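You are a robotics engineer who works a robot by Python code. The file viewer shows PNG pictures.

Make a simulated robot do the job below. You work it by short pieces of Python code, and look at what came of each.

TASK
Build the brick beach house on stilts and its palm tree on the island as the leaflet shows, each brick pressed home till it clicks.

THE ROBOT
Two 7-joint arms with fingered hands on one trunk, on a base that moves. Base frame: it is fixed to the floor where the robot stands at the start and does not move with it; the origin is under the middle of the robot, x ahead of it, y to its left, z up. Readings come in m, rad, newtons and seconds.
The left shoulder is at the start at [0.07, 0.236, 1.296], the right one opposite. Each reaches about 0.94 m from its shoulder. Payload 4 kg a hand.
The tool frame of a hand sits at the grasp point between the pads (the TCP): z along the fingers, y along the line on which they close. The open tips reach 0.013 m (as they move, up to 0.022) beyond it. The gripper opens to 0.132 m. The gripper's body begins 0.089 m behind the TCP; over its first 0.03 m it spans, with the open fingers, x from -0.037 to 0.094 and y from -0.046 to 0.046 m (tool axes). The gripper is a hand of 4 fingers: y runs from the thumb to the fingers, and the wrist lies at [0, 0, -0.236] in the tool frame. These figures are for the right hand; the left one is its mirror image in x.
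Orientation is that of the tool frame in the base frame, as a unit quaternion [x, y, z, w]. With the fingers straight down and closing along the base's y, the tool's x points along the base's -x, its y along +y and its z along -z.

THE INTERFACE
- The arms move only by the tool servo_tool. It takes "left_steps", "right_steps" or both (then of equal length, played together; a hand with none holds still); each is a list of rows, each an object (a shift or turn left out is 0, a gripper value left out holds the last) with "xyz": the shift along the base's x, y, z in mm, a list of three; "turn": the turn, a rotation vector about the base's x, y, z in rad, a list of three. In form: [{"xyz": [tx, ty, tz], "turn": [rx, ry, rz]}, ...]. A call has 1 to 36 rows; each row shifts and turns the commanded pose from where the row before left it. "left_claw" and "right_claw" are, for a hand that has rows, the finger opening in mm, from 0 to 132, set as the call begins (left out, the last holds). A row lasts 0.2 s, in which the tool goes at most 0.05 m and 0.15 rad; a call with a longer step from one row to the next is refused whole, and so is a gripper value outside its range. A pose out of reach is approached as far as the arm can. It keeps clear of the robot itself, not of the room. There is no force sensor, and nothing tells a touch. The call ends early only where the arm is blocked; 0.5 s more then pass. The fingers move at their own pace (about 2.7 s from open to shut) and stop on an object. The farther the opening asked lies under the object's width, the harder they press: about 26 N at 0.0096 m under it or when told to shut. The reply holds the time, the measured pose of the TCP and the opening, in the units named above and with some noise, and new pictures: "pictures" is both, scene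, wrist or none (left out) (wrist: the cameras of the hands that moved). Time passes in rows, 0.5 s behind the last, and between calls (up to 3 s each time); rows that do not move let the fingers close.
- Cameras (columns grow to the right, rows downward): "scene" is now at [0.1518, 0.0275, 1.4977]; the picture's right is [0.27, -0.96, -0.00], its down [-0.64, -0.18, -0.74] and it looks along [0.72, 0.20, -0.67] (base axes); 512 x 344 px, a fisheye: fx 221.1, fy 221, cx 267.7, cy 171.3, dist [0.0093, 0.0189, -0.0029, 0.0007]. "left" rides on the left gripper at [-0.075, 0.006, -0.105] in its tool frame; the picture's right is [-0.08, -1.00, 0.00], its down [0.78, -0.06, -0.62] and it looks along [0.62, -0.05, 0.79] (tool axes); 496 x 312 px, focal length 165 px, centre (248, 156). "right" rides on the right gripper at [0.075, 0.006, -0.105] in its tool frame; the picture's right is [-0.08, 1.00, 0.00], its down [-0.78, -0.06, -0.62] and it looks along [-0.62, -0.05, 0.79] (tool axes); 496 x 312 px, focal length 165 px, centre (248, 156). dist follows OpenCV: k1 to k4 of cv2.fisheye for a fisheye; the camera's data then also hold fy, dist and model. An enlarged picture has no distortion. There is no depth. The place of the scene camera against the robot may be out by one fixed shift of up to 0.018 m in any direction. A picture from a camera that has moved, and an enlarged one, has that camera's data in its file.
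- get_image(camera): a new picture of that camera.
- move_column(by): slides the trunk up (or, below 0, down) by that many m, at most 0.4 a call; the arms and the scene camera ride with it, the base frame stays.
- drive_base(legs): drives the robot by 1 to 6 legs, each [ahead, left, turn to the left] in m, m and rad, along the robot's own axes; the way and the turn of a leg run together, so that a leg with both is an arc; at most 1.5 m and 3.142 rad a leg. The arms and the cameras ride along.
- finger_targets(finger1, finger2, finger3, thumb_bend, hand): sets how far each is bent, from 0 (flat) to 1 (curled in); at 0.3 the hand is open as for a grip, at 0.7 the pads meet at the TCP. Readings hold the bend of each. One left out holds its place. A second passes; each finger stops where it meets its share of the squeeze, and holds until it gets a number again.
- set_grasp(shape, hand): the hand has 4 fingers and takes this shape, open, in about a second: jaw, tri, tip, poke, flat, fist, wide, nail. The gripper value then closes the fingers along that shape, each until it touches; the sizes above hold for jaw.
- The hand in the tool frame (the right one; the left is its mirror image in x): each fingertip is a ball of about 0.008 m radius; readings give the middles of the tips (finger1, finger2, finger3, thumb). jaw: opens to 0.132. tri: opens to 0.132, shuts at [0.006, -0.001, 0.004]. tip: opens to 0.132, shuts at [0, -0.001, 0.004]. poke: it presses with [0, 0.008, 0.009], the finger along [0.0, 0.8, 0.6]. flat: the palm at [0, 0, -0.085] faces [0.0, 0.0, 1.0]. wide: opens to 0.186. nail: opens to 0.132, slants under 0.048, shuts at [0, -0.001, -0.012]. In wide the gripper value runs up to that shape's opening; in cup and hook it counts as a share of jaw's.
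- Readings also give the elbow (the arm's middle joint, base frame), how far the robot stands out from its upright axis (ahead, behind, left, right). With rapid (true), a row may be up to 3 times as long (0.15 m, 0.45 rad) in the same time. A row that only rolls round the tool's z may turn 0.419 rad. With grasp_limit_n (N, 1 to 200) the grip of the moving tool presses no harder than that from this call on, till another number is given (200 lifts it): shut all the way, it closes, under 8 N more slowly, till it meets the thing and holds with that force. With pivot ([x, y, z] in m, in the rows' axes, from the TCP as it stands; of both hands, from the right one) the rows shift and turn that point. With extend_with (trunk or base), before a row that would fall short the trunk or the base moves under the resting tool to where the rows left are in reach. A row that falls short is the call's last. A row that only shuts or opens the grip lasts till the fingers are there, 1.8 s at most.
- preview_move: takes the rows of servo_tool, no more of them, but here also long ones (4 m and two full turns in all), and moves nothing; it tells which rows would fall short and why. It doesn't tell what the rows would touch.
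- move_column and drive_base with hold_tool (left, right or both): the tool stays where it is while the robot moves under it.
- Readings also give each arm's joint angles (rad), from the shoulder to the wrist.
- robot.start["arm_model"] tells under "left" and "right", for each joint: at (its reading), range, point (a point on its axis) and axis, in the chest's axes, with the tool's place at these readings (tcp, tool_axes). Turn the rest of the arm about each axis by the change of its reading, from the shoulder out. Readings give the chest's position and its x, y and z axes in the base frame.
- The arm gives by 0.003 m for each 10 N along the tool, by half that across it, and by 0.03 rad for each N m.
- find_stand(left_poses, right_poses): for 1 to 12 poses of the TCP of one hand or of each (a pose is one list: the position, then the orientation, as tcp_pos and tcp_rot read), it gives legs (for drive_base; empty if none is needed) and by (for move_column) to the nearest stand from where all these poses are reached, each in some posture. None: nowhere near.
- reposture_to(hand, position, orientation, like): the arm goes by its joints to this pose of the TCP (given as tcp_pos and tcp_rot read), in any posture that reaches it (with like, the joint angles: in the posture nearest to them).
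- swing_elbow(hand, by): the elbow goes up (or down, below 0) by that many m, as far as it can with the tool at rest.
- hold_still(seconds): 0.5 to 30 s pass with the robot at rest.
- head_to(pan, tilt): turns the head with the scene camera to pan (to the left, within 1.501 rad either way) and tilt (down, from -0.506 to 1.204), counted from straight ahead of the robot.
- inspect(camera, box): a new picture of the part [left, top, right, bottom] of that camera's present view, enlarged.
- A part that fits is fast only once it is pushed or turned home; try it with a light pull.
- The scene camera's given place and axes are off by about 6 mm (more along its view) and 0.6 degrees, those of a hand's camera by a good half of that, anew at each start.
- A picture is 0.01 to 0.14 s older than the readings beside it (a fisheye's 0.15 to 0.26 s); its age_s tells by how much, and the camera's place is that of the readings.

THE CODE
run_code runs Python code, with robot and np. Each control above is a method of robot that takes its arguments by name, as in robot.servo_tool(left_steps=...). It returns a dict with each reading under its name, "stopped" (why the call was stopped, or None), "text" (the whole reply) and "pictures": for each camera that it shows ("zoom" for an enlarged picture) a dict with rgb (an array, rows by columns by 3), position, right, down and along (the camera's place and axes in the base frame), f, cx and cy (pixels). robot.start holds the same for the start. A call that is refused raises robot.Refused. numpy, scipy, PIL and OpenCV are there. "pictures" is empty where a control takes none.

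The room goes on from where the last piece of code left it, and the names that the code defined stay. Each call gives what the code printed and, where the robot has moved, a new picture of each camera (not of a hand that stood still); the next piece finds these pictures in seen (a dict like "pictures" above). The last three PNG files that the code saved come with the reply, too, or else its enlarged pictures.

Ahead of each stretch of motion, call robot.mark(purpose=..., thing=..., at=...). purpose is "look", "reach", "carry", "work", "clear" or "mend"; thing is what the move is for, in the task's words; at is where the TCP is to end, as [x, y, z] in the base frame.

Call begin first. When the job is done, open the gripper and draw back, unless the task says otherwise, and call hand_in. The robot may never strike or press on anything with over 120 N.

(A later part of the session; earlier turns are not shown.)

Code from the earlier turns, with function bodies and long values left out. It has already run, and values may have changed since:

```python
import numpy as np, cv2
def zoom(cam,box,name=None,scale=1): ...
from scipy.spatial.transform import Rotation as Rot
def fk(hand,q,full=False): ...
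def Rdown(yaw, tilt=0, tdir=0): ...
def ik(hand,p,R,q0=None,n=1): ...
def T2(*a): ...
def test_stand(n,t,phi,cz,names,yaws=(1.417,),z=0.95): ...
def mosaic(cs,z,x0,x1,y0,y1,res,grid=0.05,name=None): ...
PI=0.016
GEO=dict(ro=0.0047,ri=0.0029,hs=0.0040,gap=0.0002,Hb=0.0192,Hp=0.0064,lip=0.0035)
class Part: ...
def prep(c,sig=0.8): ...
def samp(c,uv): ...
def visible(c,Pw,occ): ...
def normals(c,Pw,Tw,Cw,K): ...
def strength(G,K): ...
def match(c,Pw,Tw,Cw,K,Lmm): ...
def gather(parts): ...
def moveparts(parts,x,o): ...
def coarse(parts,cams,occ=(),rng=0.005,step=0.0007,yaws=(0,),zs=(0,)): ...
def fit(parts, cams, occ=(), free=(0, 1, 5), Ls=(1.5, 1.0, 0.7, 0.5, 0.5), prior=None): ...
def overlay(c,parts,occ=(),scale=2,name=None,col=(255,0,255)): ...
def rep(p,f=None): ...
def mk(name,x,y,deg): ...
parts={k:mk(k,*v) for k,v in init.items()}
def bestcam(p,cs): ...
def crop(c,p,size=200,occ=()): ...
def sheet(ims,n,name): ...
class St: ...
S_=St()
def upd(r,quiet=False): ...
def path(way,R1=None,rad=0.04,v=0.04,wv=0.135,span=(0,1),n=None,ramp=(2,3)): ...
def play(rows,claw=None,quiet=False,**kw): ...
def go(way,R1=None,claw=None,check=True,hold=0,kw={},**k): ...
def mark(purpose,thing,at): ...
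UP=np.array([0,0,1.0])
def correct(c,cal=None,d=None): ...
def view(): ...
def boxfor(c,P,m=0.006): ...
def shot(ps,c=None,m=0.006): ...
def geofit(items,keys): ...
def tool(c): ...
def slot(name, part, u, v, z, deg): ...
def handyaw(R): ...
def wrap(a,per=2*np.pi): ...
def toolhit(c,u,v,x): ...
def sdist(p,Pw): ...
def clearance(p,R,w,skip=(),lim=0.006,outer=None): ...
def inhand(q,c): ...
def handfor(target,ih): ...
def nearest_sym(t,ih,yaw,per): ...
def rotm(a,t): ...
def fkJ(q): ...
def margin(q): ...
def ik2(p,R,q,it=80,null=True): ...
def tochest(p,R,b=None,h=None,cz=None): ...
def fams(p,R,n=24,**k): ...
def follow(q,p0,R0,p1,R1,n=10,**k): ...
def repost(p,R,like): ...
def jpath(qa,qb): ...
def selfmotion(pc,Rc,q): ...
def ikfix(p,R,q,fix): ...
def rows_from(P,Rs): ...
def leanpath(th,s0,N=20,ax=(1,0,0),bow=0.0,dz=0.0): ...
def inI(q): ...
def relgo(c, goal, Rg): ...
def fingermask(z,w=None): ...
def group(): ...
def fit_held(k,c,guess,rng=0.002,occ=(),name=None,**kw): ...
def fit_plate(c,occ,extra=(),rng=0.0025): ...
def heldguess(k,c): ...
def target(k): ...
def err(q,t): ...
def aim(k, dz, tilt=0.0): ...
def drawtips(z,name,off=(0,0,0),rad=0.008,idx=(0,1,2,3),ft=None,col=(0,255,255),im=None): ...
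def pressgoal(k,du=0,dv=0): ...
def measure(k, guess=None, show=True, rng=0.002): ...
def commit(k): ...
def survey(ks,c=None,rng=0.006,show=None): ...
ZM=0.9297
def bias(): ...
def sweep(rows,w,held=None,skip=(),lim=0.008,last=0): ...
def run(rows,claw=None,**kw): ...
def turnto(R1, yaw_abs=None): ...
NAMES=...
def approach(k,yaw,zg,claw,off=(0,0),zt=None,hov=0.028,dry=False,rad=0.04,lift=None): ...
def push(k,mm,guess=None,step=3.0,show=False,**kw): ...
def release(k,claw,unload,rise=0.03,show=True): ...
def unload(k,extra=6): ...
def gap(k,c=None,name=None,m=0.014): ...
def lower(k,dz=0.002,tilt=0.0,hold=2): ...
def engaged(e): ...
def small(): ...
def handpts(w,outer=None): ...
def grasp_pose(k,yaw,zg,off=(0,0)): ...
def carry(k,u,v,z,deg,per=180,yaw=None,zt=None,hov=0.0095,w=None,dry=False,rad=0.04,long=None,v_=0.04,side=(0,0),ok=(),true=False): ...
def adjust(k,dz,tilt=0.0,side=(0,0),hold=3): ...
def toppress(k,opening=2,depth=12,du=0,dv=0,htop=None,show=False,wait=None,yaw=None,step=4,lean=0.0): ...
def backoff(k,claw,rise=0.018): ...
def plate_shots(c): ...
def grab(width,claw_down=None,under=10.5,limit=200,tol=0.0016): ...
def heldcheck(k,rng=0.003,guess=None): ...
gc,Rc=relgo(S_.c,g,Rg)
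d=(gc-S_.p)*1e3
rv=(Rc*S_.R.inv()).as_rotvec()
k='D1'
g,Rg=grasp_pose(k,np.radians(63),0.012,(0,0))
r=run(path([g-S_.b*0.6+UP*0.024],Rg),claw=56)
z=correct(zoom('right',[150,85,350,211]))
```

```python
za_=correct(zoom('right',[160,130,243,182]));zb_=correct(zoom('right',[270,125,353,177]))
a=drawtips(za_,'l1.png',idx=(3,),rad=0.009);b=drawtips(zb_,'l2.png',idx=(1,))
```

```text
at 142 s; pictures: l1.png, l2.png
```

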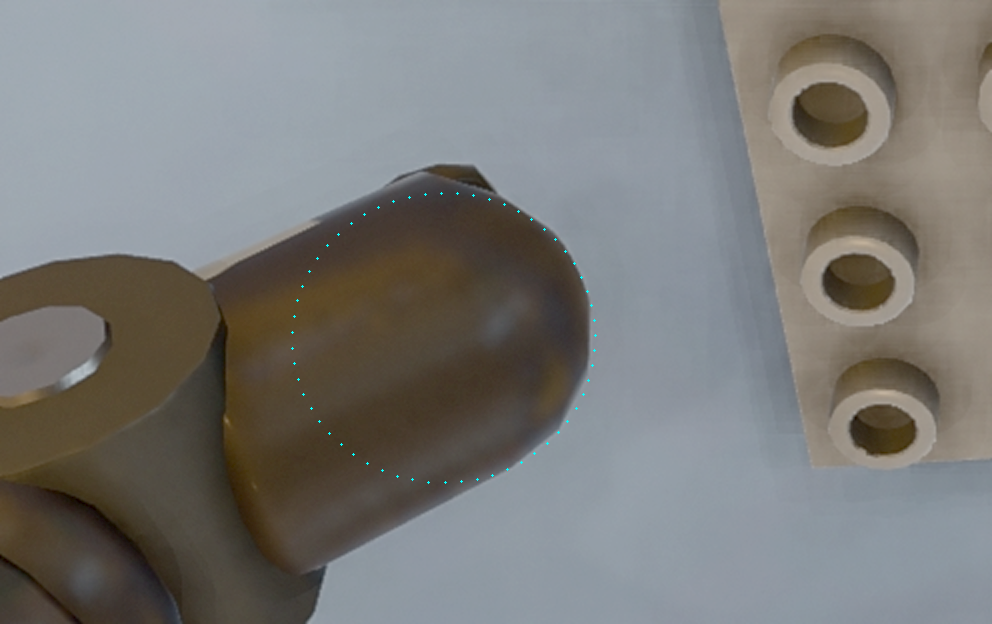

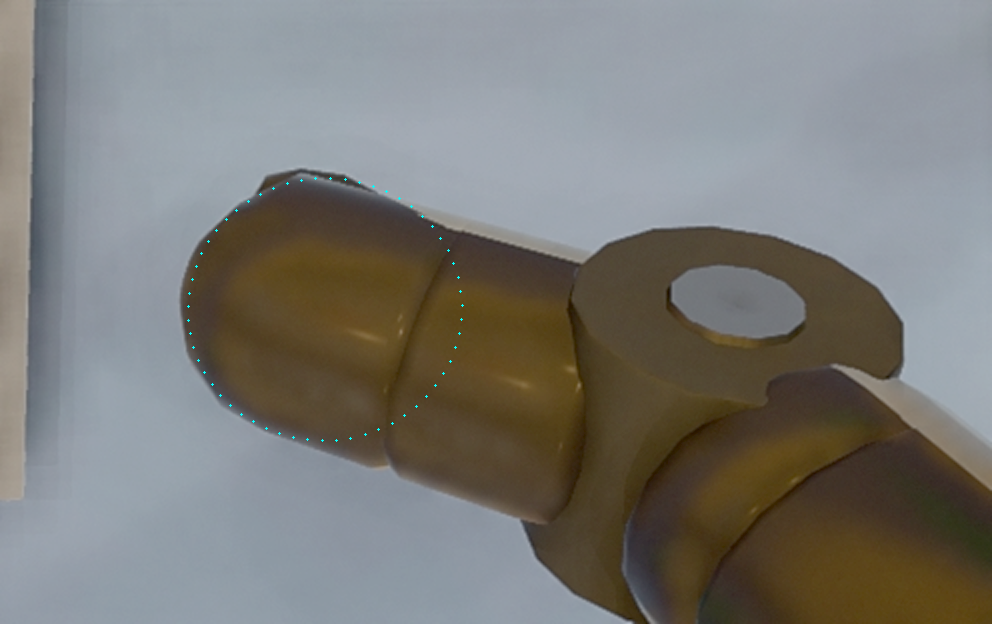

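```python
g,Rg=grasp_pose(k,np.radians(63),0.0,(0,0));gc,Rc=relgo(S_.c,g,Rg);print((gc-S_.p)*1e3)
mark('reach',NAMES['D'],g)
r=play(path([np.r_[gc[:2],gc[2]+0.018],gc],Rc,v=0.010,span=(0,0.5),rad=0.006,ramp=(1,3)),claw=53);print(r['right_fingertips'],r['right_bend'])
heldcheck(k,guess=parts[k]);z=correct(zoom('right',[170,100,330,200]));drawtips(z,'l1.png',idx=(1,3));
```

```text
[ -0.6493  -2.0491 -35.6973]
t 144.1 tcp [ 850.4 -126.5  931. ] -cmd [0.2 0.1 2.4] rot [ 0. -7. -1.] w 0.0525 q [ 1.75  1.94 -2.56  0.97 -0.81  0.37 -0.76] 
[[0.0229, 0.0982, -0.0081], [0.0001, 0.0348, -0.0073], [-0.0228, 0.1038, -0.0117], [0.0005, -0.0346, -0.008]] [0.05, 0.57, 0.0, 0.42]
held [-0.8 -1.5  0.5] [-179.9   -0.1   -0.3] 0.99 0.079 z 0.9289
at 144 s; pictures: scene, right, g.png, l1.png
```

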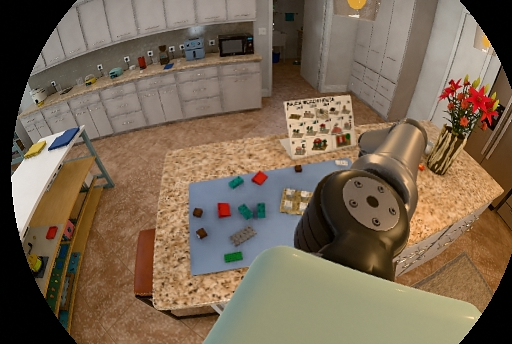

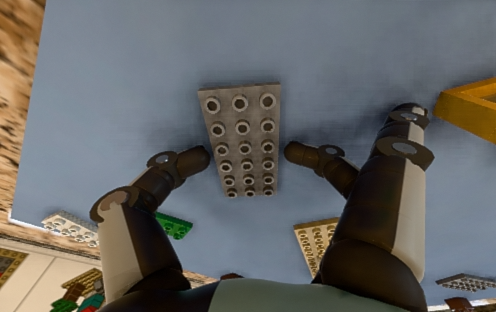

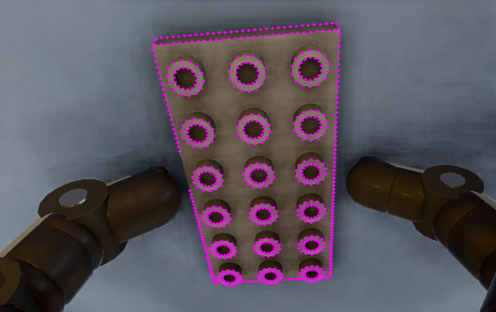

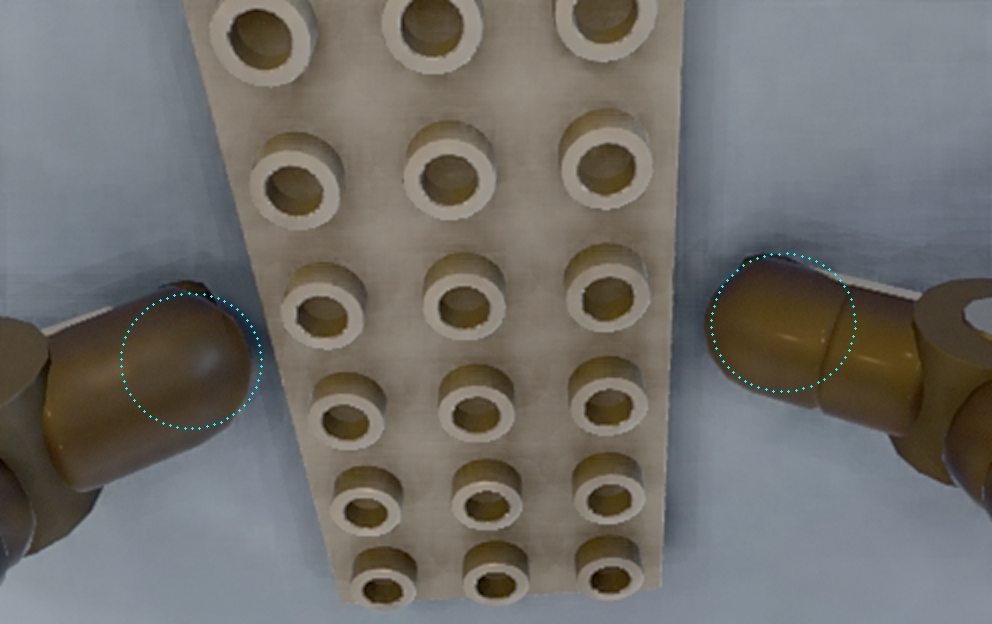

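```python
r=play([dict(xyz=[0,0,-2.5])]);print(r['right_fingertips'],r['right_bend']);heldcheck(k,guess=parts[k])
r=play([dict(xyz=[0,0,0])],claw=0,grasp_limit_n=5);print(r['right_fingertips'],r['right_bend'])
heldcheck(k,guess=parts[k]);z=correct(zoom('right',[170,100,330,200]));drawtips(z,'l1.png',idx=(1,3));
```

```text
t 144.8 tcp [ 850.6 -125.9  930.8] -cmd [0.4 0.7 4.7] rot [ 0. -7. -1.] w 0.0524 q [ 1.87  1.97 -2.55  0.92 -0.91  0.3  -0.87] 
[[0.0229, 0.0982, -0.0081], [0.0001, 0.0348, -0.0073], [-0.0228, 0.1038, -0.0117], [0.0005, -0.0346, -0.008]] [0.04, 0.57, 0.0, 0.42]
held [-0.1 -1.4 -0.3] [-179.9   -0.2   -0.3] 0.99 0.081 z 0.9293
t 145.5 tcp [ 850.9 -126.4  928.9] -cmd [0.7 0.2 2.8] rot [ 2. -6. -1.] w 0.039 q [ 1.87  1.97 -2.55  0.92 -0.91  0.3  -0.86] 
[[0.0223, 0.099, -0.0091], [0.0003, 0.0284, -0.0102], [-0.0228, 0.1038, -0.0117], [0.0001, -0.0324, -0.013]] [0.04, 0.61, 0.0, 0.42]
held [-0.1 -1.5 -2.1] [-179.9   -0.1   -0.2] 0.98 0.084 z 0.9304
at 145 s; pictures: scene, right, g.png, l1.png
```

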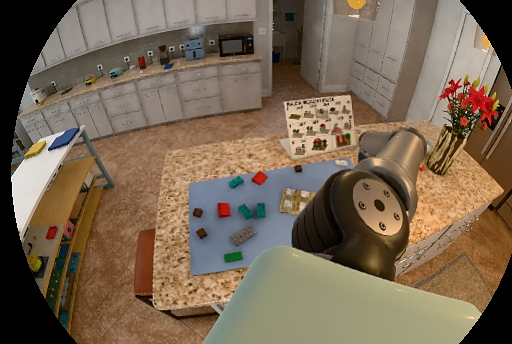

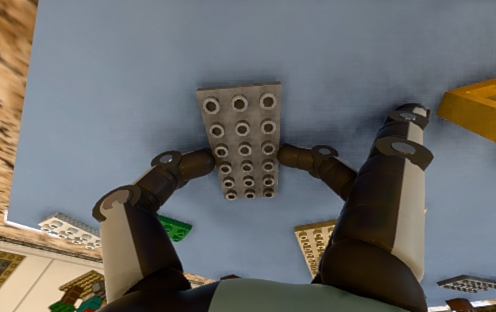

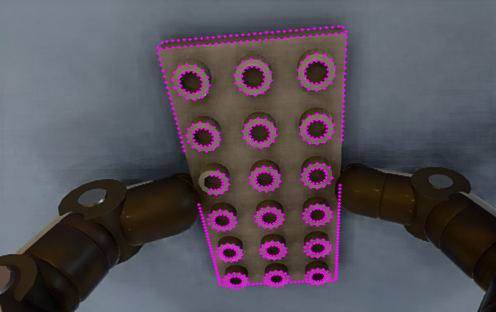

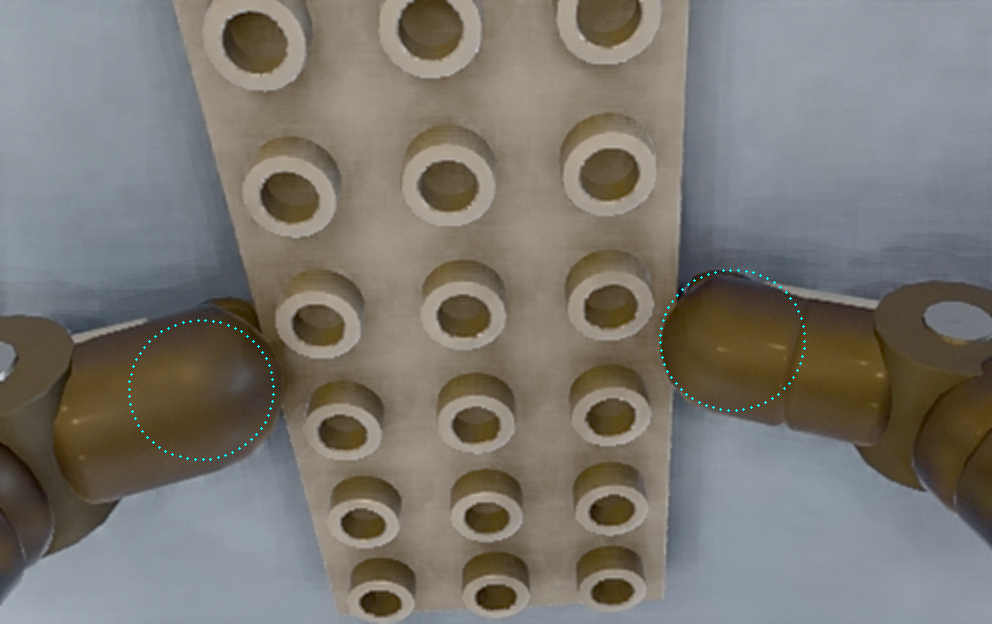

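```python
mark('carry',NAMES['D'],S_.p+UP*0.012)
r=play([dict(xyz=[0,0,0]),dict(xyz=[0,0,5]),dict(xyz=[0,0,8])]);print(r['right_fingertips'],r['right_bend'])
heldcheck('D1',rng=0.003)
r=robot.hold_still(seconds=1.5);upd(r);print(r['right_fingertips'],r['right_bend'])
heldcheck('D1',rng=0.003);z=correct(zoom('right',[170,100,330,200]));drawtips(z,'l1.png',idx=(1,3));
```

```text
t 146.6 tcp [ 851.6 -125.9  941.3] -cmd [1.4 0.7 2.2] rot [ 1. -9.  1.] w 0.0387 q [ 1.8   1.99 -2.46  0.96 -0.94  0.28 -0.87] 
[[0.0227, 0.0884, -0.0005], [-0.0003, 0.0268, -0.0097], [-0.0223, 0.0891, -0.0019], [0.0, -0.0307, -0.0127]] [0.14, 0.63, 0.13, 0.42]
held [ 0.2 -1.8  0.1] [179.9  -0.4   1.2] 0.96 0.09 z 0.942
t 148.1 tcp [ 851.9 -125.6  941. ] -cmd [1.7 1.  1.9] rot [ 0. -7. -3.] w 0.0385 q [ 1.8   1.99 -2.46  0.96 -0.94  0.28 -0.86] 
[[0.0231, 0.0864, 0.0002], [-0.0003, 0.0268, -0.0097], [-0.0223, 0.0891, -0.0019], [0.0, -0.0307, -0.0127]] [0.16, 0.63, 0.13, 0.42]
held [ 0.2 -1.9  0.2] [179.9  -0.5   1.2] 0.97 0.089 z 0.9416
at 148 s; pictures: scene, right, g.png, l1.png
```

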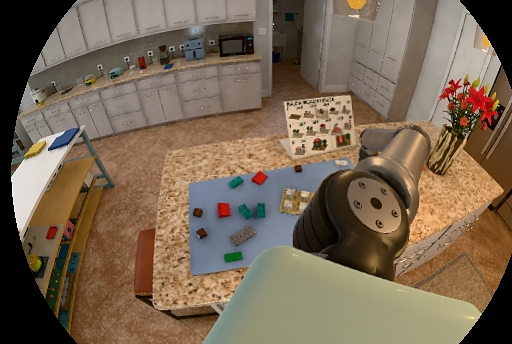

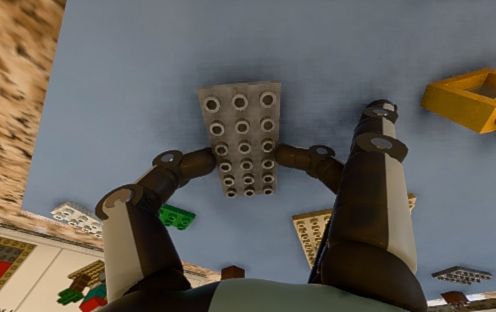

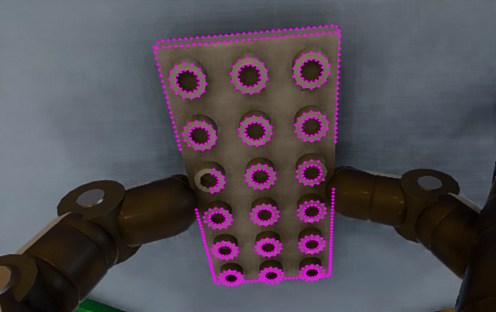

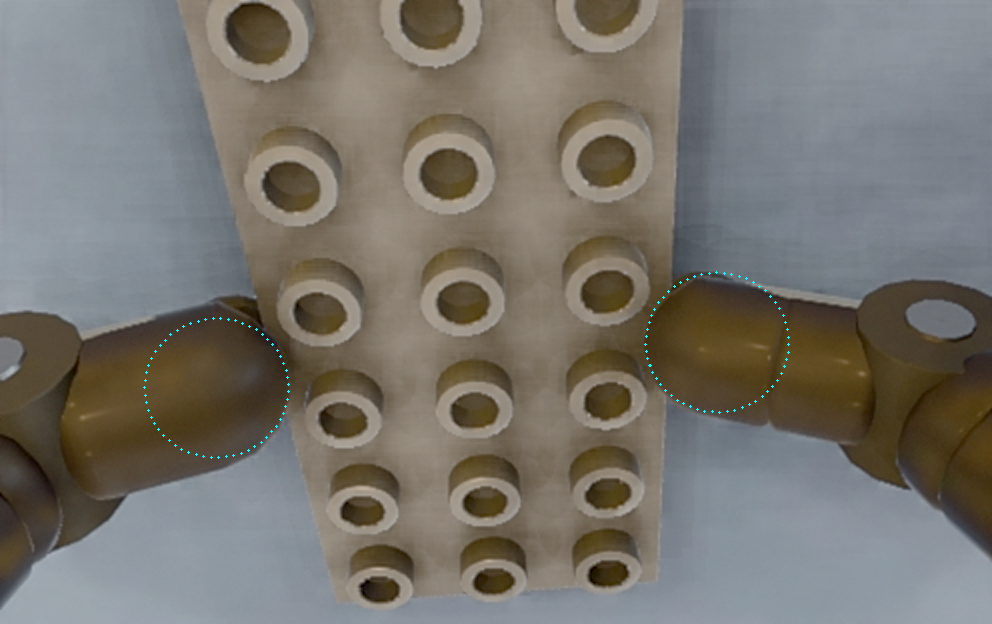

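```python
_hp_tip=handpts
def handpts(w,outer=None):
    if S_.last['right_shape']!='nail': return _hp_tip(w,outer)
    out=_hp_tip(w,1.3 if outer is None else outer);t=w*500+8;z=np.interp(w,[0.039,0.053,0.056],[-10,-7.3,-5.7])
    f2=[(0,t,z,8.5),(0,t+19.5,z-7,9),(0,t+25,z-41,10),(0,30,-95,11)];th=[(0,-t-3,z-2,9.5),(0,-t-22,z-11,9.5),(0,-t-38,z-42,12),(0,-25,-95,14)]
    for k,v in (('f2',f2),('th',th)):
        v=np.array(v,float);out[k]=np.vstack([np.linspace(v[i],v[i+1],8) for i in range(3)])*1e-3
    return out
ZD=GEO['Hp']+GEO['Hb']
carry('D1',2.5,4,ZD,90,per=180,yaw=-11,zt=ZM+0.06,hov=0.009,v_=0.03,true=True,dry=True)
carry('D1',2.5,4,ZD,90,per=180,yaw=-11,zt=ZM+0.06,hov=0.009,v_=0.03,true=True);
```

```text
yaw -11.3 rows 19 at seat {} way {}
every row is in reach
yaw -11.3 rows 19 at seat {} way {}
t 152.3 tcp [831.9 158.1 964.2] -cmd [ 1.  -0.   0.6] rot [-5. -3. -7.] w 0.0 q [ 1.71  1.75 -2.26  1.54 -0.99 -0.01  1.12] 
D1 off u,v,z [1.96 3.18 5.78] deg [ 1.28 -3.29 -0.16] | fit 0.23 0.157 | plate [819.  102.8 929.6] [-101.5     0.07   -0.03] 0.83 | hand [-1.4 -3.5  2.6]
at 152 s; pictures: scene, right, m.png
```

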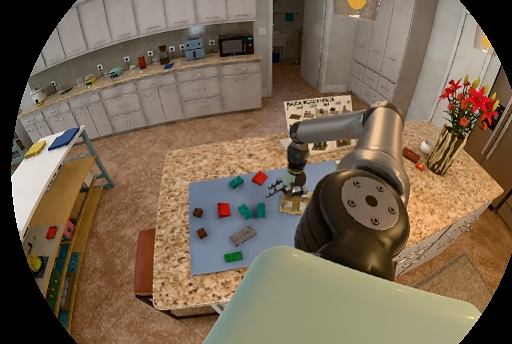

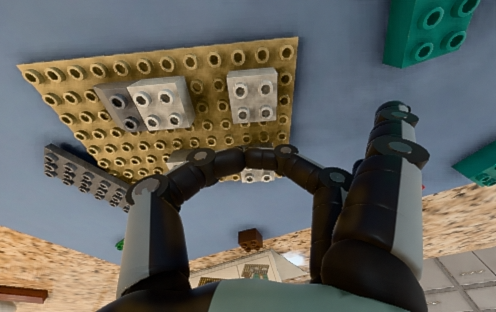

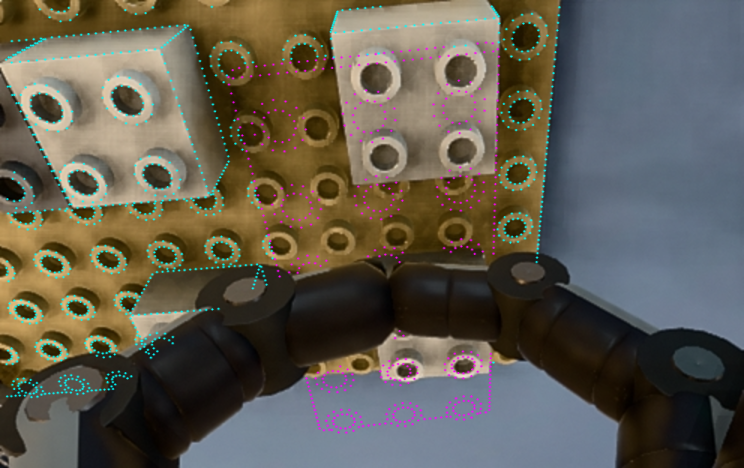

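```python
c=view();z=correct(zoom('right',[20,110,170,230],'l1.png',2));zD=z
zs=zoom('scene',[272,178,322,222],'l2.png',1.5)
for t_,p,R,pm,Rm,q in S_.log[-4:]: print(t_,q)
```

```text
145.5 [1.874, 1.972, -2.552, 0.92, -0.911, 0.298, -0.864]
146.6 [1.801, 1.986, -2.456, 0.96, -0.937, 0.283, -0.866]
148.1 [1.801, 1.986, -2.456, 0.958, -0.937, 0.283, -0.864]
152.3 [1.707, 1.747, -2.264, 1.543, -0.986, -0.014, 1.122]
at 152 s; pictures: l1.png, l2.png
```

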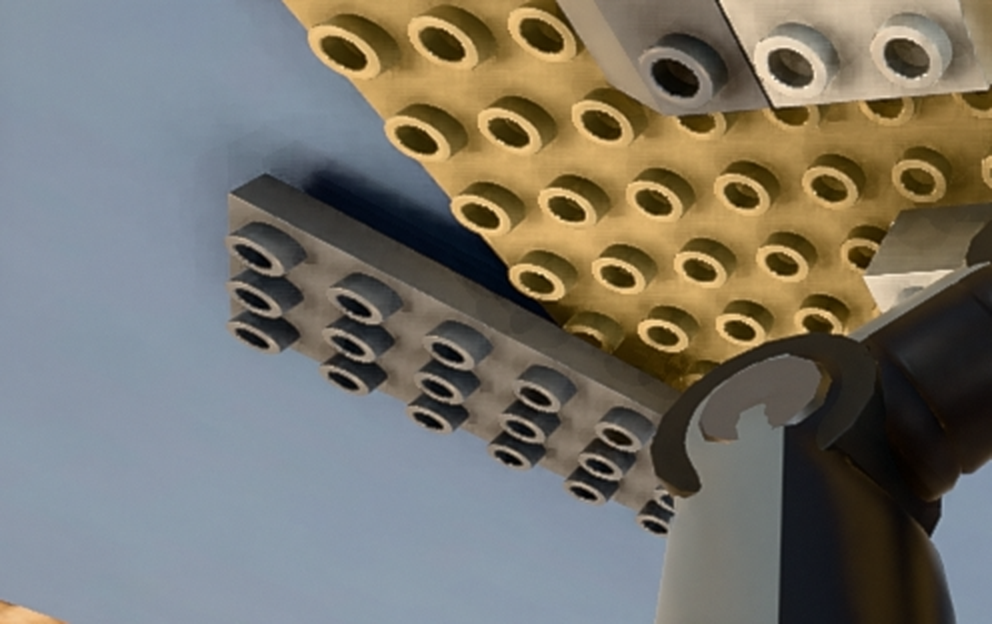

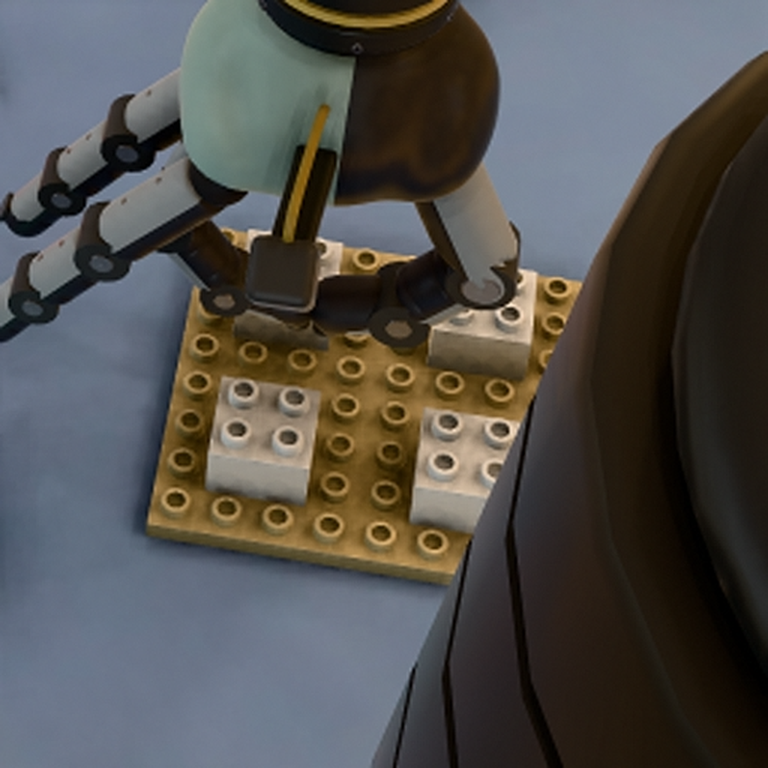

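```python
def pnp(part,z,uv,loc,s=2):
    K=np.array([[z['f'],0,z['cx']],[0,z['f'],z['cy']],[0,0,1]]);ok,rv,tv_=cv2.solvePnP(np.array(loc,float),np.array(uv,float)/s,K,None,flags=cv2.SOLVEPNP_SQPNP)
    M=np.c_[z['right'],z['down'],z['along']];part.R=Rot.from_matrix(M)*Rot.from_rotvec(rv.ravel());part.p=z['position']+M@tv_.ravel()
rows_=[[(256,250),(360,297),(453,347),(540,390),(622,428)],[(255,295),(353,340),(441,383),(522,425),(600,463)],[(255,332),(348,376),(432,417),(511,453),(585,489),(655,520)]]
uv=[];loc=[]
for j,rw in enumerate(rows_):
    for i,u in enumerate(rw): uv.append(u);loc.append([(i-2.5)*PI,(1-j)*PI,GEO['Hp']+GEO['hs']])
D=parts['D1'];pnp(D,zD,uv,loc);rep(D)
f=fit([D],[fingermask(zD)],group(),free=range(6));rep(D,f);overlay(zD,[D],group(),name='l1.png')
cs=np.array([[x,y,0] for x in (-.048,.048) for y in (-.024,.024)]);W=D.w(cs);print(W,(W[:,2]-ZM)*1e3);print([parts['I'].R.inv().apply(w-parts['I'].p)[:2]/PI+[6,4] for w in W])
gap('S',name='l2.png');
```

```text
D1 [845.25 -14.62 935.78] ypr deg [31.55 -5.98  6.03]
D1 [845.62 -14.45 936.95] ypr deg [31.58 -6.05  6.73] {'n': 691, 'inl': np.float64(0.67), 'rms': 0.151, 'sd': array([0.18, 0.5 , 0.3 , 2.32, 2.53, 3.85])}
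[[ 0.8177 -0.0596  0.9291]
 [ 0.7922 -0.0193  0.9347]
 [ 0.899  -0.0096  0.9392]
 [ 0.8735  0.0307  0.9448]] [-0.6019  4.9922  9.5135 15.1076]
[array([15.9634,  5.9425]), array([13.8124,  3.88  ]), array([11.8869, 10.2997]), array([9.7359, 8.2372])]
S gap 0.05 | with lean -0.12 [-0.16  0.37] corners [ 0.02 -0.07 -0.18 -0.27] inl 0.91 n 180
at 152 s; pictures: l1.png, l2.png
```

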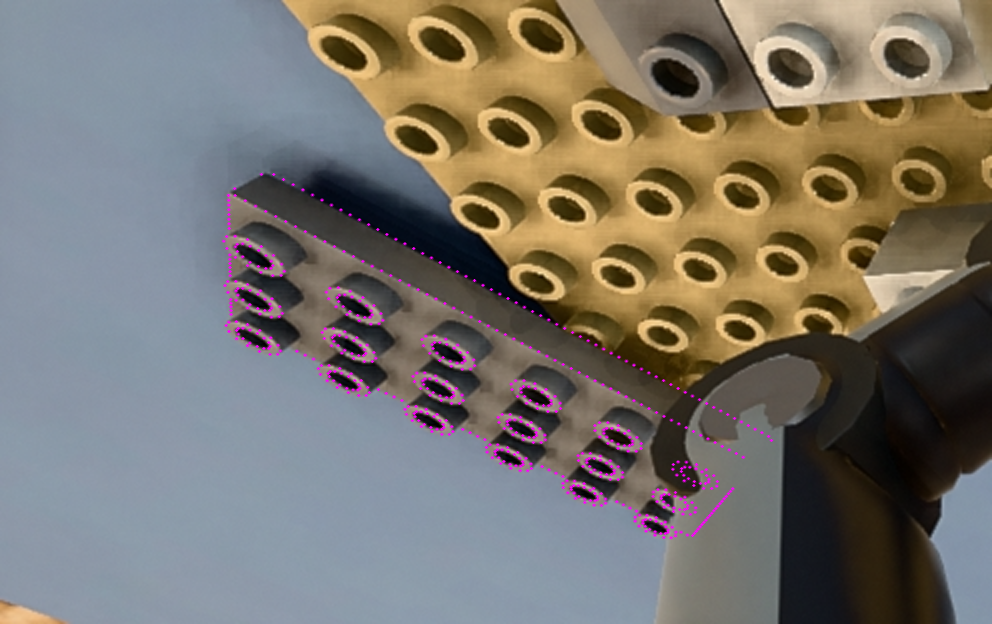

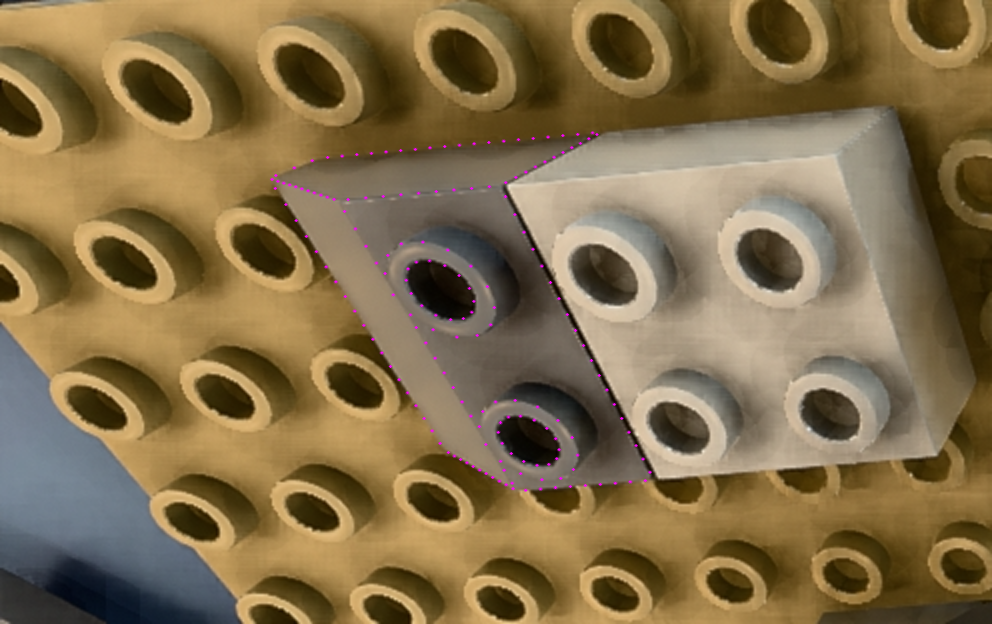

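```python
k='D1';D=parts[k]
def grasp_tilted(k,yaw,zg,off,tau=0.0):
    p=parts[k];y=wrap(yaw-p.yaw+np.pi/4)//(np.pi/2)*np.pi/2;Rg=p.R*Rdown(y)*Rot.from_rotvec([-tau,0,0])
    return p.w(np.array([off[0],off[1],zg-0.005]))+Rg.apply([0,0.001,-0.005]),Rg
g,Rg=grasp_tilted(k,np.radians(121.6),0.0085,(0,0.008));S_.b=bias()
mark('mend',NAMES['D'],g)
hv=g-S_.b*0.6-Rg.apply([0,0,0.04])
rows=path([S_.p+UP*0.045,np.r_[hv[:2],S_.p[2]+0.045],hv],Rg,span=(0.12,0.9));print(sweep(rows,0.10))
run(rows,claw=112,grasp_limit_n=200)
r=robot.set_grasp(shape='tip',hand='right');upd(r)
print(clearance(g,Rg,0.108,[k],outer=0),clearance(g,Rg,0.092,[k],outer=2))
c=view();z=fingermask(shot([D],c));coarse([D],[z],group(),rng=0.004,zs=(-0.002,0,0.002));f=fit([D],[z],group(),free=range(6));rep(D,f);overlay(z,[D],group(),name='l1.png');S_.c=c
print((D.w(cs)[:,2]-ZM)*1e3)
survey(['Y2','Y1']);
```

```text
{}
t 156.9 tcp [838.6 -14.  986.2] -cmd [0.  1.8 0.9] rot [ 3.  4. -5.] w 0.1114 q [ 1.25  2.01 -2.06  1.4  -0.7   0.37 -1.51] 
t 157.8 tcp [838.3 -14.  986.6] -cmd [-0.3  1.8  1.3] rot [ 3.  5. -7.] w 0.1317 q [ 1.25  2.01 -2.06  1.41 -0.7   0.36 -1.51] 
{} {}
D1 [847.17 -14.8  938.82] ypr deg [31.48 -6.    6.75] {'n': 754, 'inl': np.float64(0.99), 'rms': 0.072, 'sd': array([0.04, 0.09, 0.12, 3.93, 3.45, 1.91])}
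[ 1.3014  6.9124 11.3284 16.9394]
Y2 [714.44 -89.09 929.81] ypr deg [-14.21   0.     0.  ] {'n': 95, 'inl': np.float64(0.87), 'rms': 0.083, 'sd': array([0.81, 0.08, 0.61, 5.85])}
Y1 [676.93 -49.85 929.67] ypr deg [-92.61   0.     0.  ] {'n': 16, 'inl': np.float64(1.0), 'rms': 0.091, 'sd': array([ 1.36,  0.62,  0.97, 75.33])}
at 158 s; pictures: scene, right, l1.png
```

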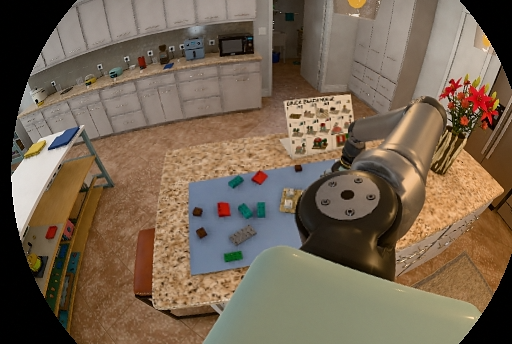

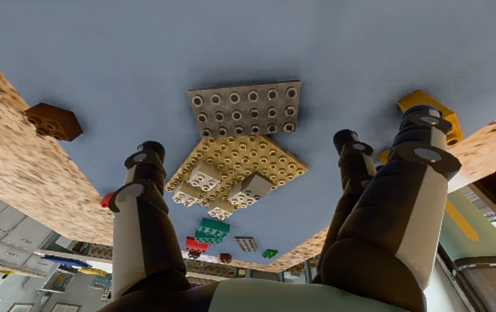

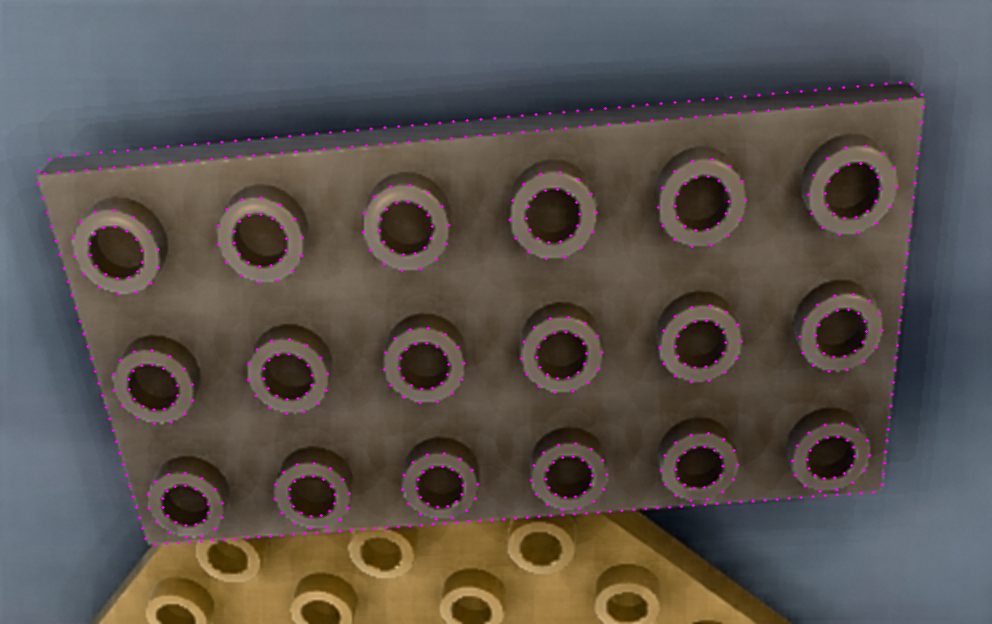

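```python
g,Rg=grasp_tilted(k,np.radians(121.6),0.0078,(0,0.010),np.radians(1.7));gc,Rc=relgo(S_.c,g,Rg)
def tipsin(k,c=None):
    tp,tR=tool(c or S_.c);q=parts[k];ft=np.array(S_.last['right_fingertips'])[[1,3]]
    o=q.R.inv().apply(tp+tR.apply(ft)-q.p)*1e3;print('finger, thumb in the part frame',np.round(o,1).tolist());return o
r=play(path([gc-Rg.apply([0,0,0.02]),gc],Rc,v=0.009,span=(0,0.5),rad=0.006,ramp=(1,3)),claw=103)
heldcheck(k,guess=parts[k]);tipsin(k);
```

```text
t 159.4 tcp [840.5  -8.2 948.1] -cmd [0.1 2.  2.5] rot [ 6.  5. -0.] w 0.1027 q [ 1.3   1.91 -2.21  1.34 -0.6   0.38 -1.46] 
held [10.6 -2.1  9.4] [-90.2  -1.5  -0.1] 0.98 0.088 z 0.9388
finger, thumb in the part frame [[-61.2, 10.8, 6.0], [58.6, 11.1, 4.4]]
at 159 s; pictures: scene, right, g.png
```

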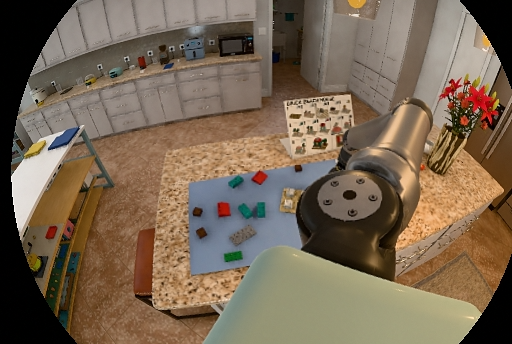

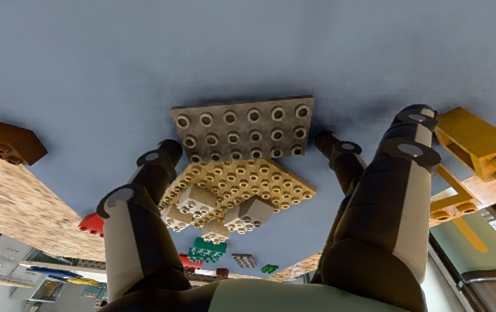

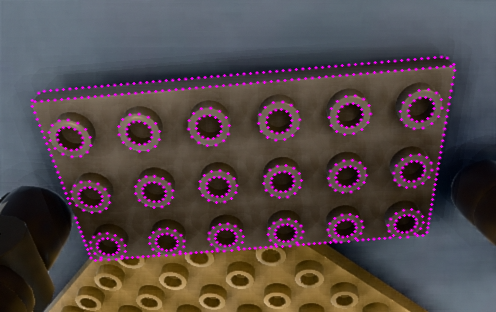

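```python
d=parts[k].R.apply([3.5,0,-2.0])
play([dict(xyz=list(d/2))]*2);heldcheck(k,guess=parts[k]);o=tipsin(k)
if o[0,2]<4.9:
    r=play([dict(xyz=[0,0,0])],claw=86);print(r['right_fingertips'],r['right_bend']);heldcheck(k,guess=parts[k]);tipsin(k)
```

```text
t 160.3 tcp [843.   -6.7 947.3] -cmd [-0.4  1.4  3.3] rot [ 1. 12.  0.] w 0.1039 q [ 1.33  1.9  -2.22  1.31 -0.62  0.39 -1.47] 
held [10.7  1.   7.8] [-90.1  -1.9  -0.1] 0.98 0.089 z 0.9381
finger, thumb in the part frame [[-60.7, 10.1, 4.5], [61.7, 11.1, 2.3]]
t 162.2 tcp [842.7  -6.1 946. ] -cmd [-0.7  2.   2. ] rot [-0. 15. -1.] w 0.0889 q [ 1.33  1.9  -2.22  1.31 -0.63  0.39 -1.47] 
[[0.0228, 0.0908, -0.0031], [0.0001, 0.054, 0.0053], [-0.0228, 0.0924, -0.0043], [-0.0004, -0.0517, 0.0041]] [0.13, 0.42, 0.12, 0.44]
held [10.8  1.1  7.7] [-89.8  -1.2  -0.2] 0.98 0.087 z 0.9384
finger, thumb in the part frame [[-52.8, 10.8, 3.6], [52.9, 11.0, 2.5]]
at 162 s; pictures: scene, right, g.png
```

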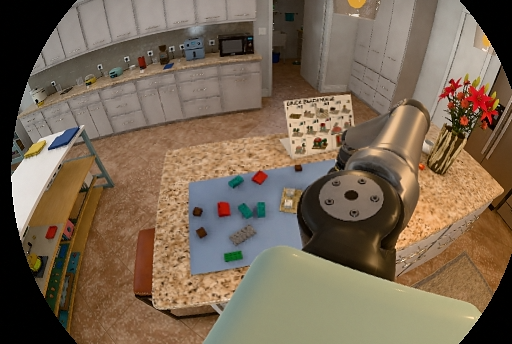

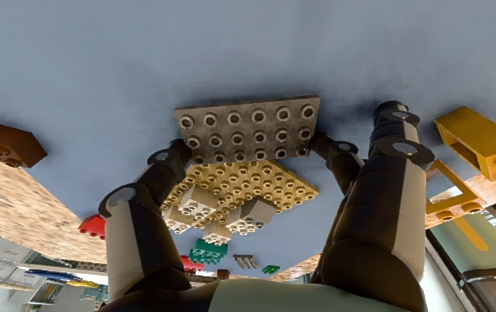

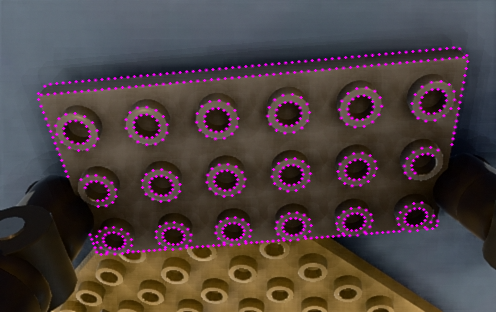

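```python
mark('carry',NAMES['D'],S_.p+UP*0.02)
r=play([dict(xyz=[0,0,4]),dict(xyz=[0,0,8]),dict(xyz=[0,0,8]),dict(xyz=[0,0,4])]);print(r['right_fingertips'],r['right_bend'])
heldcheck(k,rng=0.003);tipsin(k);
```

```text
t 163.5 tcp [841.2  -6.5 969.7] -cmd [-2.2  1.6  1.7] rot [ 8.  8. -1.] w 0.0957 q [ 1.27  1.95 -2.11  1.36 -0.69  0.37 -1.49] 
[[0.0233, 0.0789, 0.0033], [0.0003, 0.0527, 0.0055], [-0.0231, 0.0783, 0.0029], [0.0003, -0.0533, 0.0037]] [0.25, 0.43, 0.26, 0.4]
held [10.7 -0.1  7.7] [-89.9  -1.8   1.2] 0.96 0.079 z 0.9596
finger, thumb in the part frame [[-52.7, 10.5, 3.6], [53.3, 10.3, 2.1]]
at 163 s; pictures: scene, right, g.png
```

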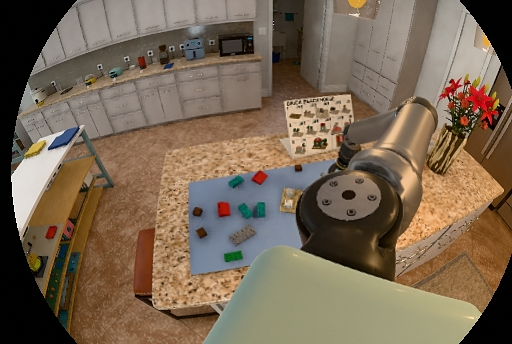

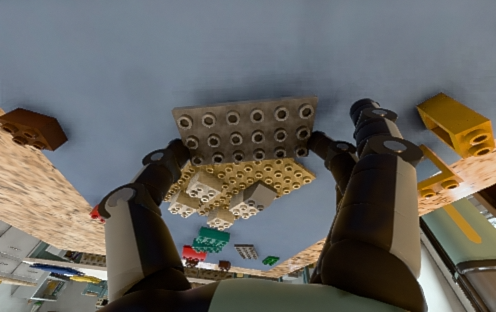

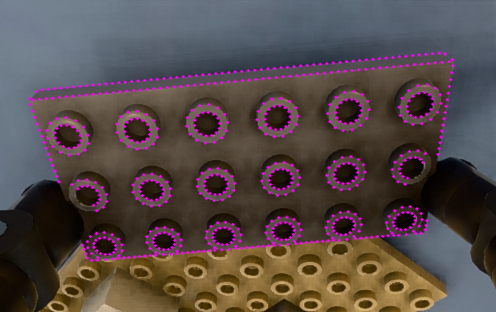

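```python
carry('D1',2.5,4,ZD,90,per=180,zt=ZM+0.065,hov=0.011,v_=0.035,true=True);tipsin('D1');
```

```text
yaw 78.4 rows 14 at seat {'f2/W4': 0.3, 'th/W3': 1.0} way {}
t 166.4 tcp [833.4 167.  973.1] -cmd [ 1.4 -0.   0.9] rot [ 2. -4. -3.] w 0.0949 q [ 1.31  1.67 -1.9   1.51 -1.01  0.08 -0.4 ] 
D1 off u,v,z [-0.34  0.72  9.85] deg [ 0.1   0.29 -0.03] | fit 0.98 0.069 | plate [820.5 102.4 930.2] [-101.45   -0.01    0.04] 0.95 | hand [10.6 -0.1  7.8]
finger, thumb in the part frame [[-52.7, 10.5, 3.7], [53.3, 10.3, 2.3]]
at 166 s; pictures: scene, right, m.png
```

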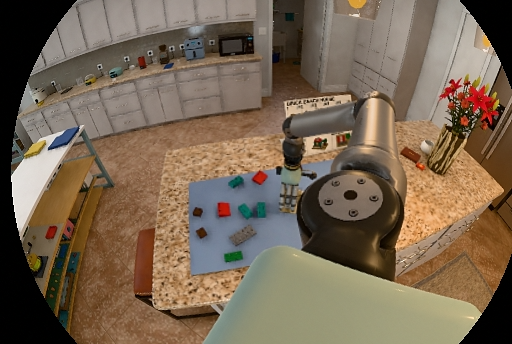

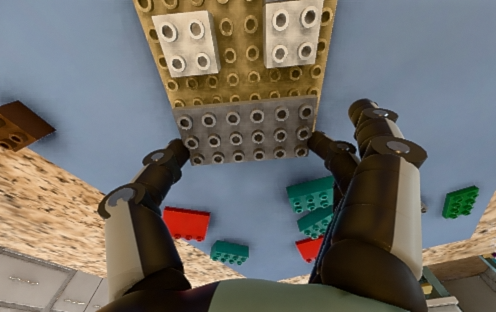

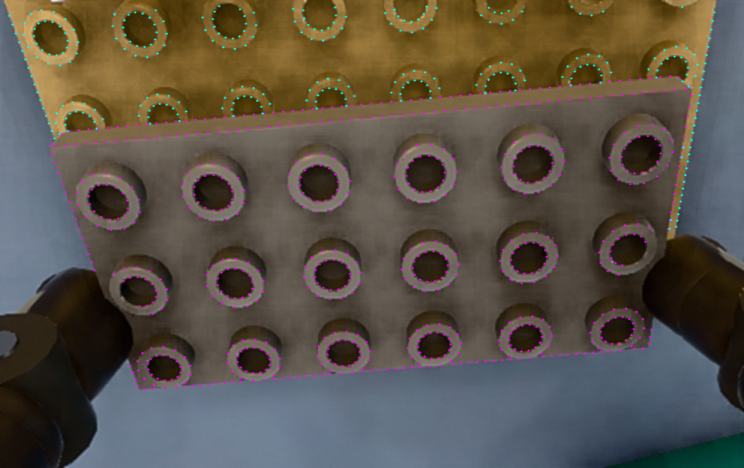

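```python
e=lower('D1',dz=0.0015);tipsin('D1')
if engaged(e): e=push('D1',5);tipsin('D1')
small()
```

```text
t 167.9 tcp [830.9 169.5 966.4] -cmd [-0.4  2.7  2.6] rot [ 2. -6. -2.] w 0.0949 q [ 1.3   1.66 -1.91  1.51 -0.98  0.08 -0.39] 
D1 off u,v,z [-1.21 -1.85  4.  ] deg [ 0.13 -0.01 -0.03] | fit 0.99 0.072 | plate [819.3 103.  931.1] [-101.47   -0.04    0.1 ] 0.95 | hand [10.7 -0.1  7.2]
finger, thumb in the part frame [[-52.7, 10.6, 3.1], [53.3, 10.4, 1.7]]
at 168 s; pictures: scene, right, m.png
```

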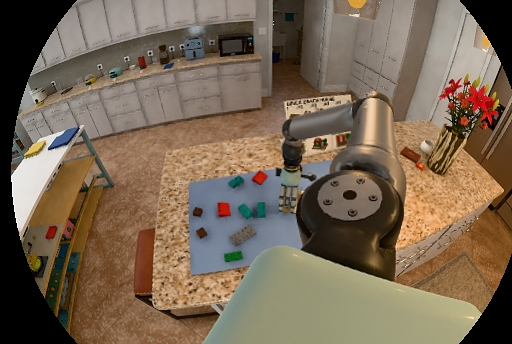

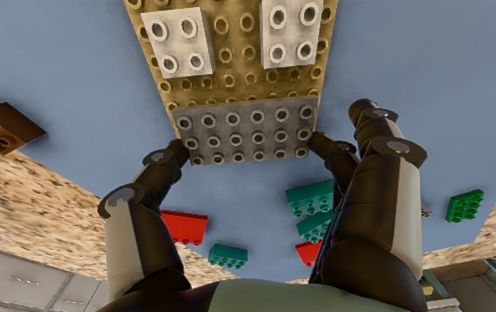

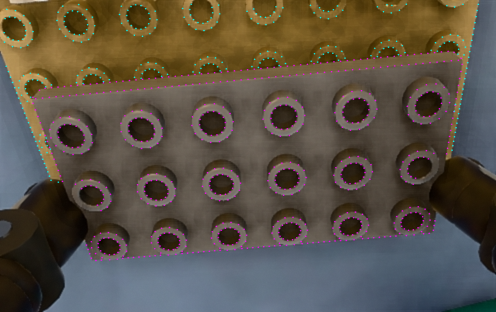

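```python
def nudge(k,up=2.0,gain=1.0):
    gc,Rc=aim(k,0);d=(gc-S_.p)*1e3*gain;rv=(Rc*S_.R.inv()).as_rotvec()
    play([dict(xyz=[0,0,up]),dict(xyz=[d[0]/2,d[1]/2,0],turn=list(map(float,rv/2))),dict(xyz=[d[0]/2,d[1]/2,0],turn=list(map(float,rv/2)))]+[dict(xyz=[0,0,0])]*3)
    return measure(k,show=False)
e=nudge('D1');small()
```

```text
t 169.2 tcp [832.6 166.5 967.9] -cmd [-0.2  1.2  2.1] rot [ 1. -5. -4.] w 0.0949 q [ 1.3   1.66 -1.91  1.5  -0.98  0.08 -0.4 ] 
D1 off u,v,z [-0.08  0.    3.66] deg [ 0.03  0.26 -0.09] | fit 0.99 0.071 | plate [819.8 101.  929.8] [-101.41   -0.1     0.11] 0.95 | hand [10.6 -0.   7.8]
at 169 s; pictures: scene, m.png
```

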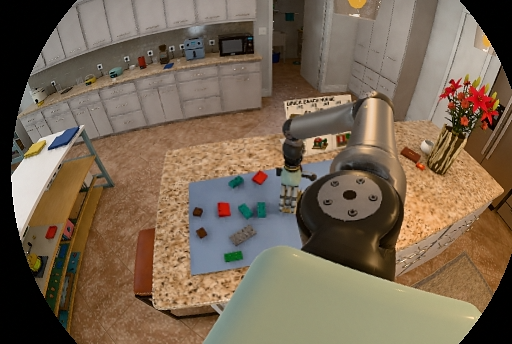

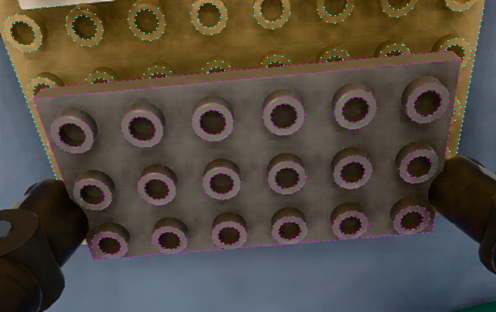

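```python
e=push('D1',6);tipsin('D1')
e=release('D1',106,5,0.022)
```

```text
t 169.9 tcp [833.4 167.6 965.5] -cmd [0.6 2.3 5.7] rot [ 2. -6. -2.] w 0.0948 q [ 1.29  1.66 -1.92  1.49 -0.97  0.09 -0.4 ] 
[[0.0242, 0.0776, 0.0037], [0.0003, 0.0527, 0.0055], [-0.0234, 0.0777, 0.003], [0.0003, -0.0533, 0.0037]] [0.26, 0.43, 0.27, 0.41]
D1 off u,v,z [-0.13  0.    3.14] deg [-0.06 -0.45 -0.07] | fit 0.99 0.071 | plate [819.3 103.1 931.5] [-101.53   -0.04    0.06] 0.93 | hand [10.7  0.2  6.3]
finger, thumb in the part frame [[-52.5, 10.5, 2.1], [53.6, 10.3, 1.1]]
t 172.9 tcp [832.8 166.5 987.8] -cmd [-0.   1.2  1. ] rot [ 4. -5. -2.] w 0.1049 q [ 1.31  1.7  -1.85  1.53 -1.06  0.07 -0.4 ] 
D1 off u,v,z [-0.07 -0.01  3.11] deg [-0.06 -0.54 -0.06] | fit 0.99 0.067 | plate [820.7 103.1 929.6] [-101.53   -0.01    0.05] 0.92 | hand [10.3 -1.1 29.8]
at 173 s; pictures: scene, right, m.png
```

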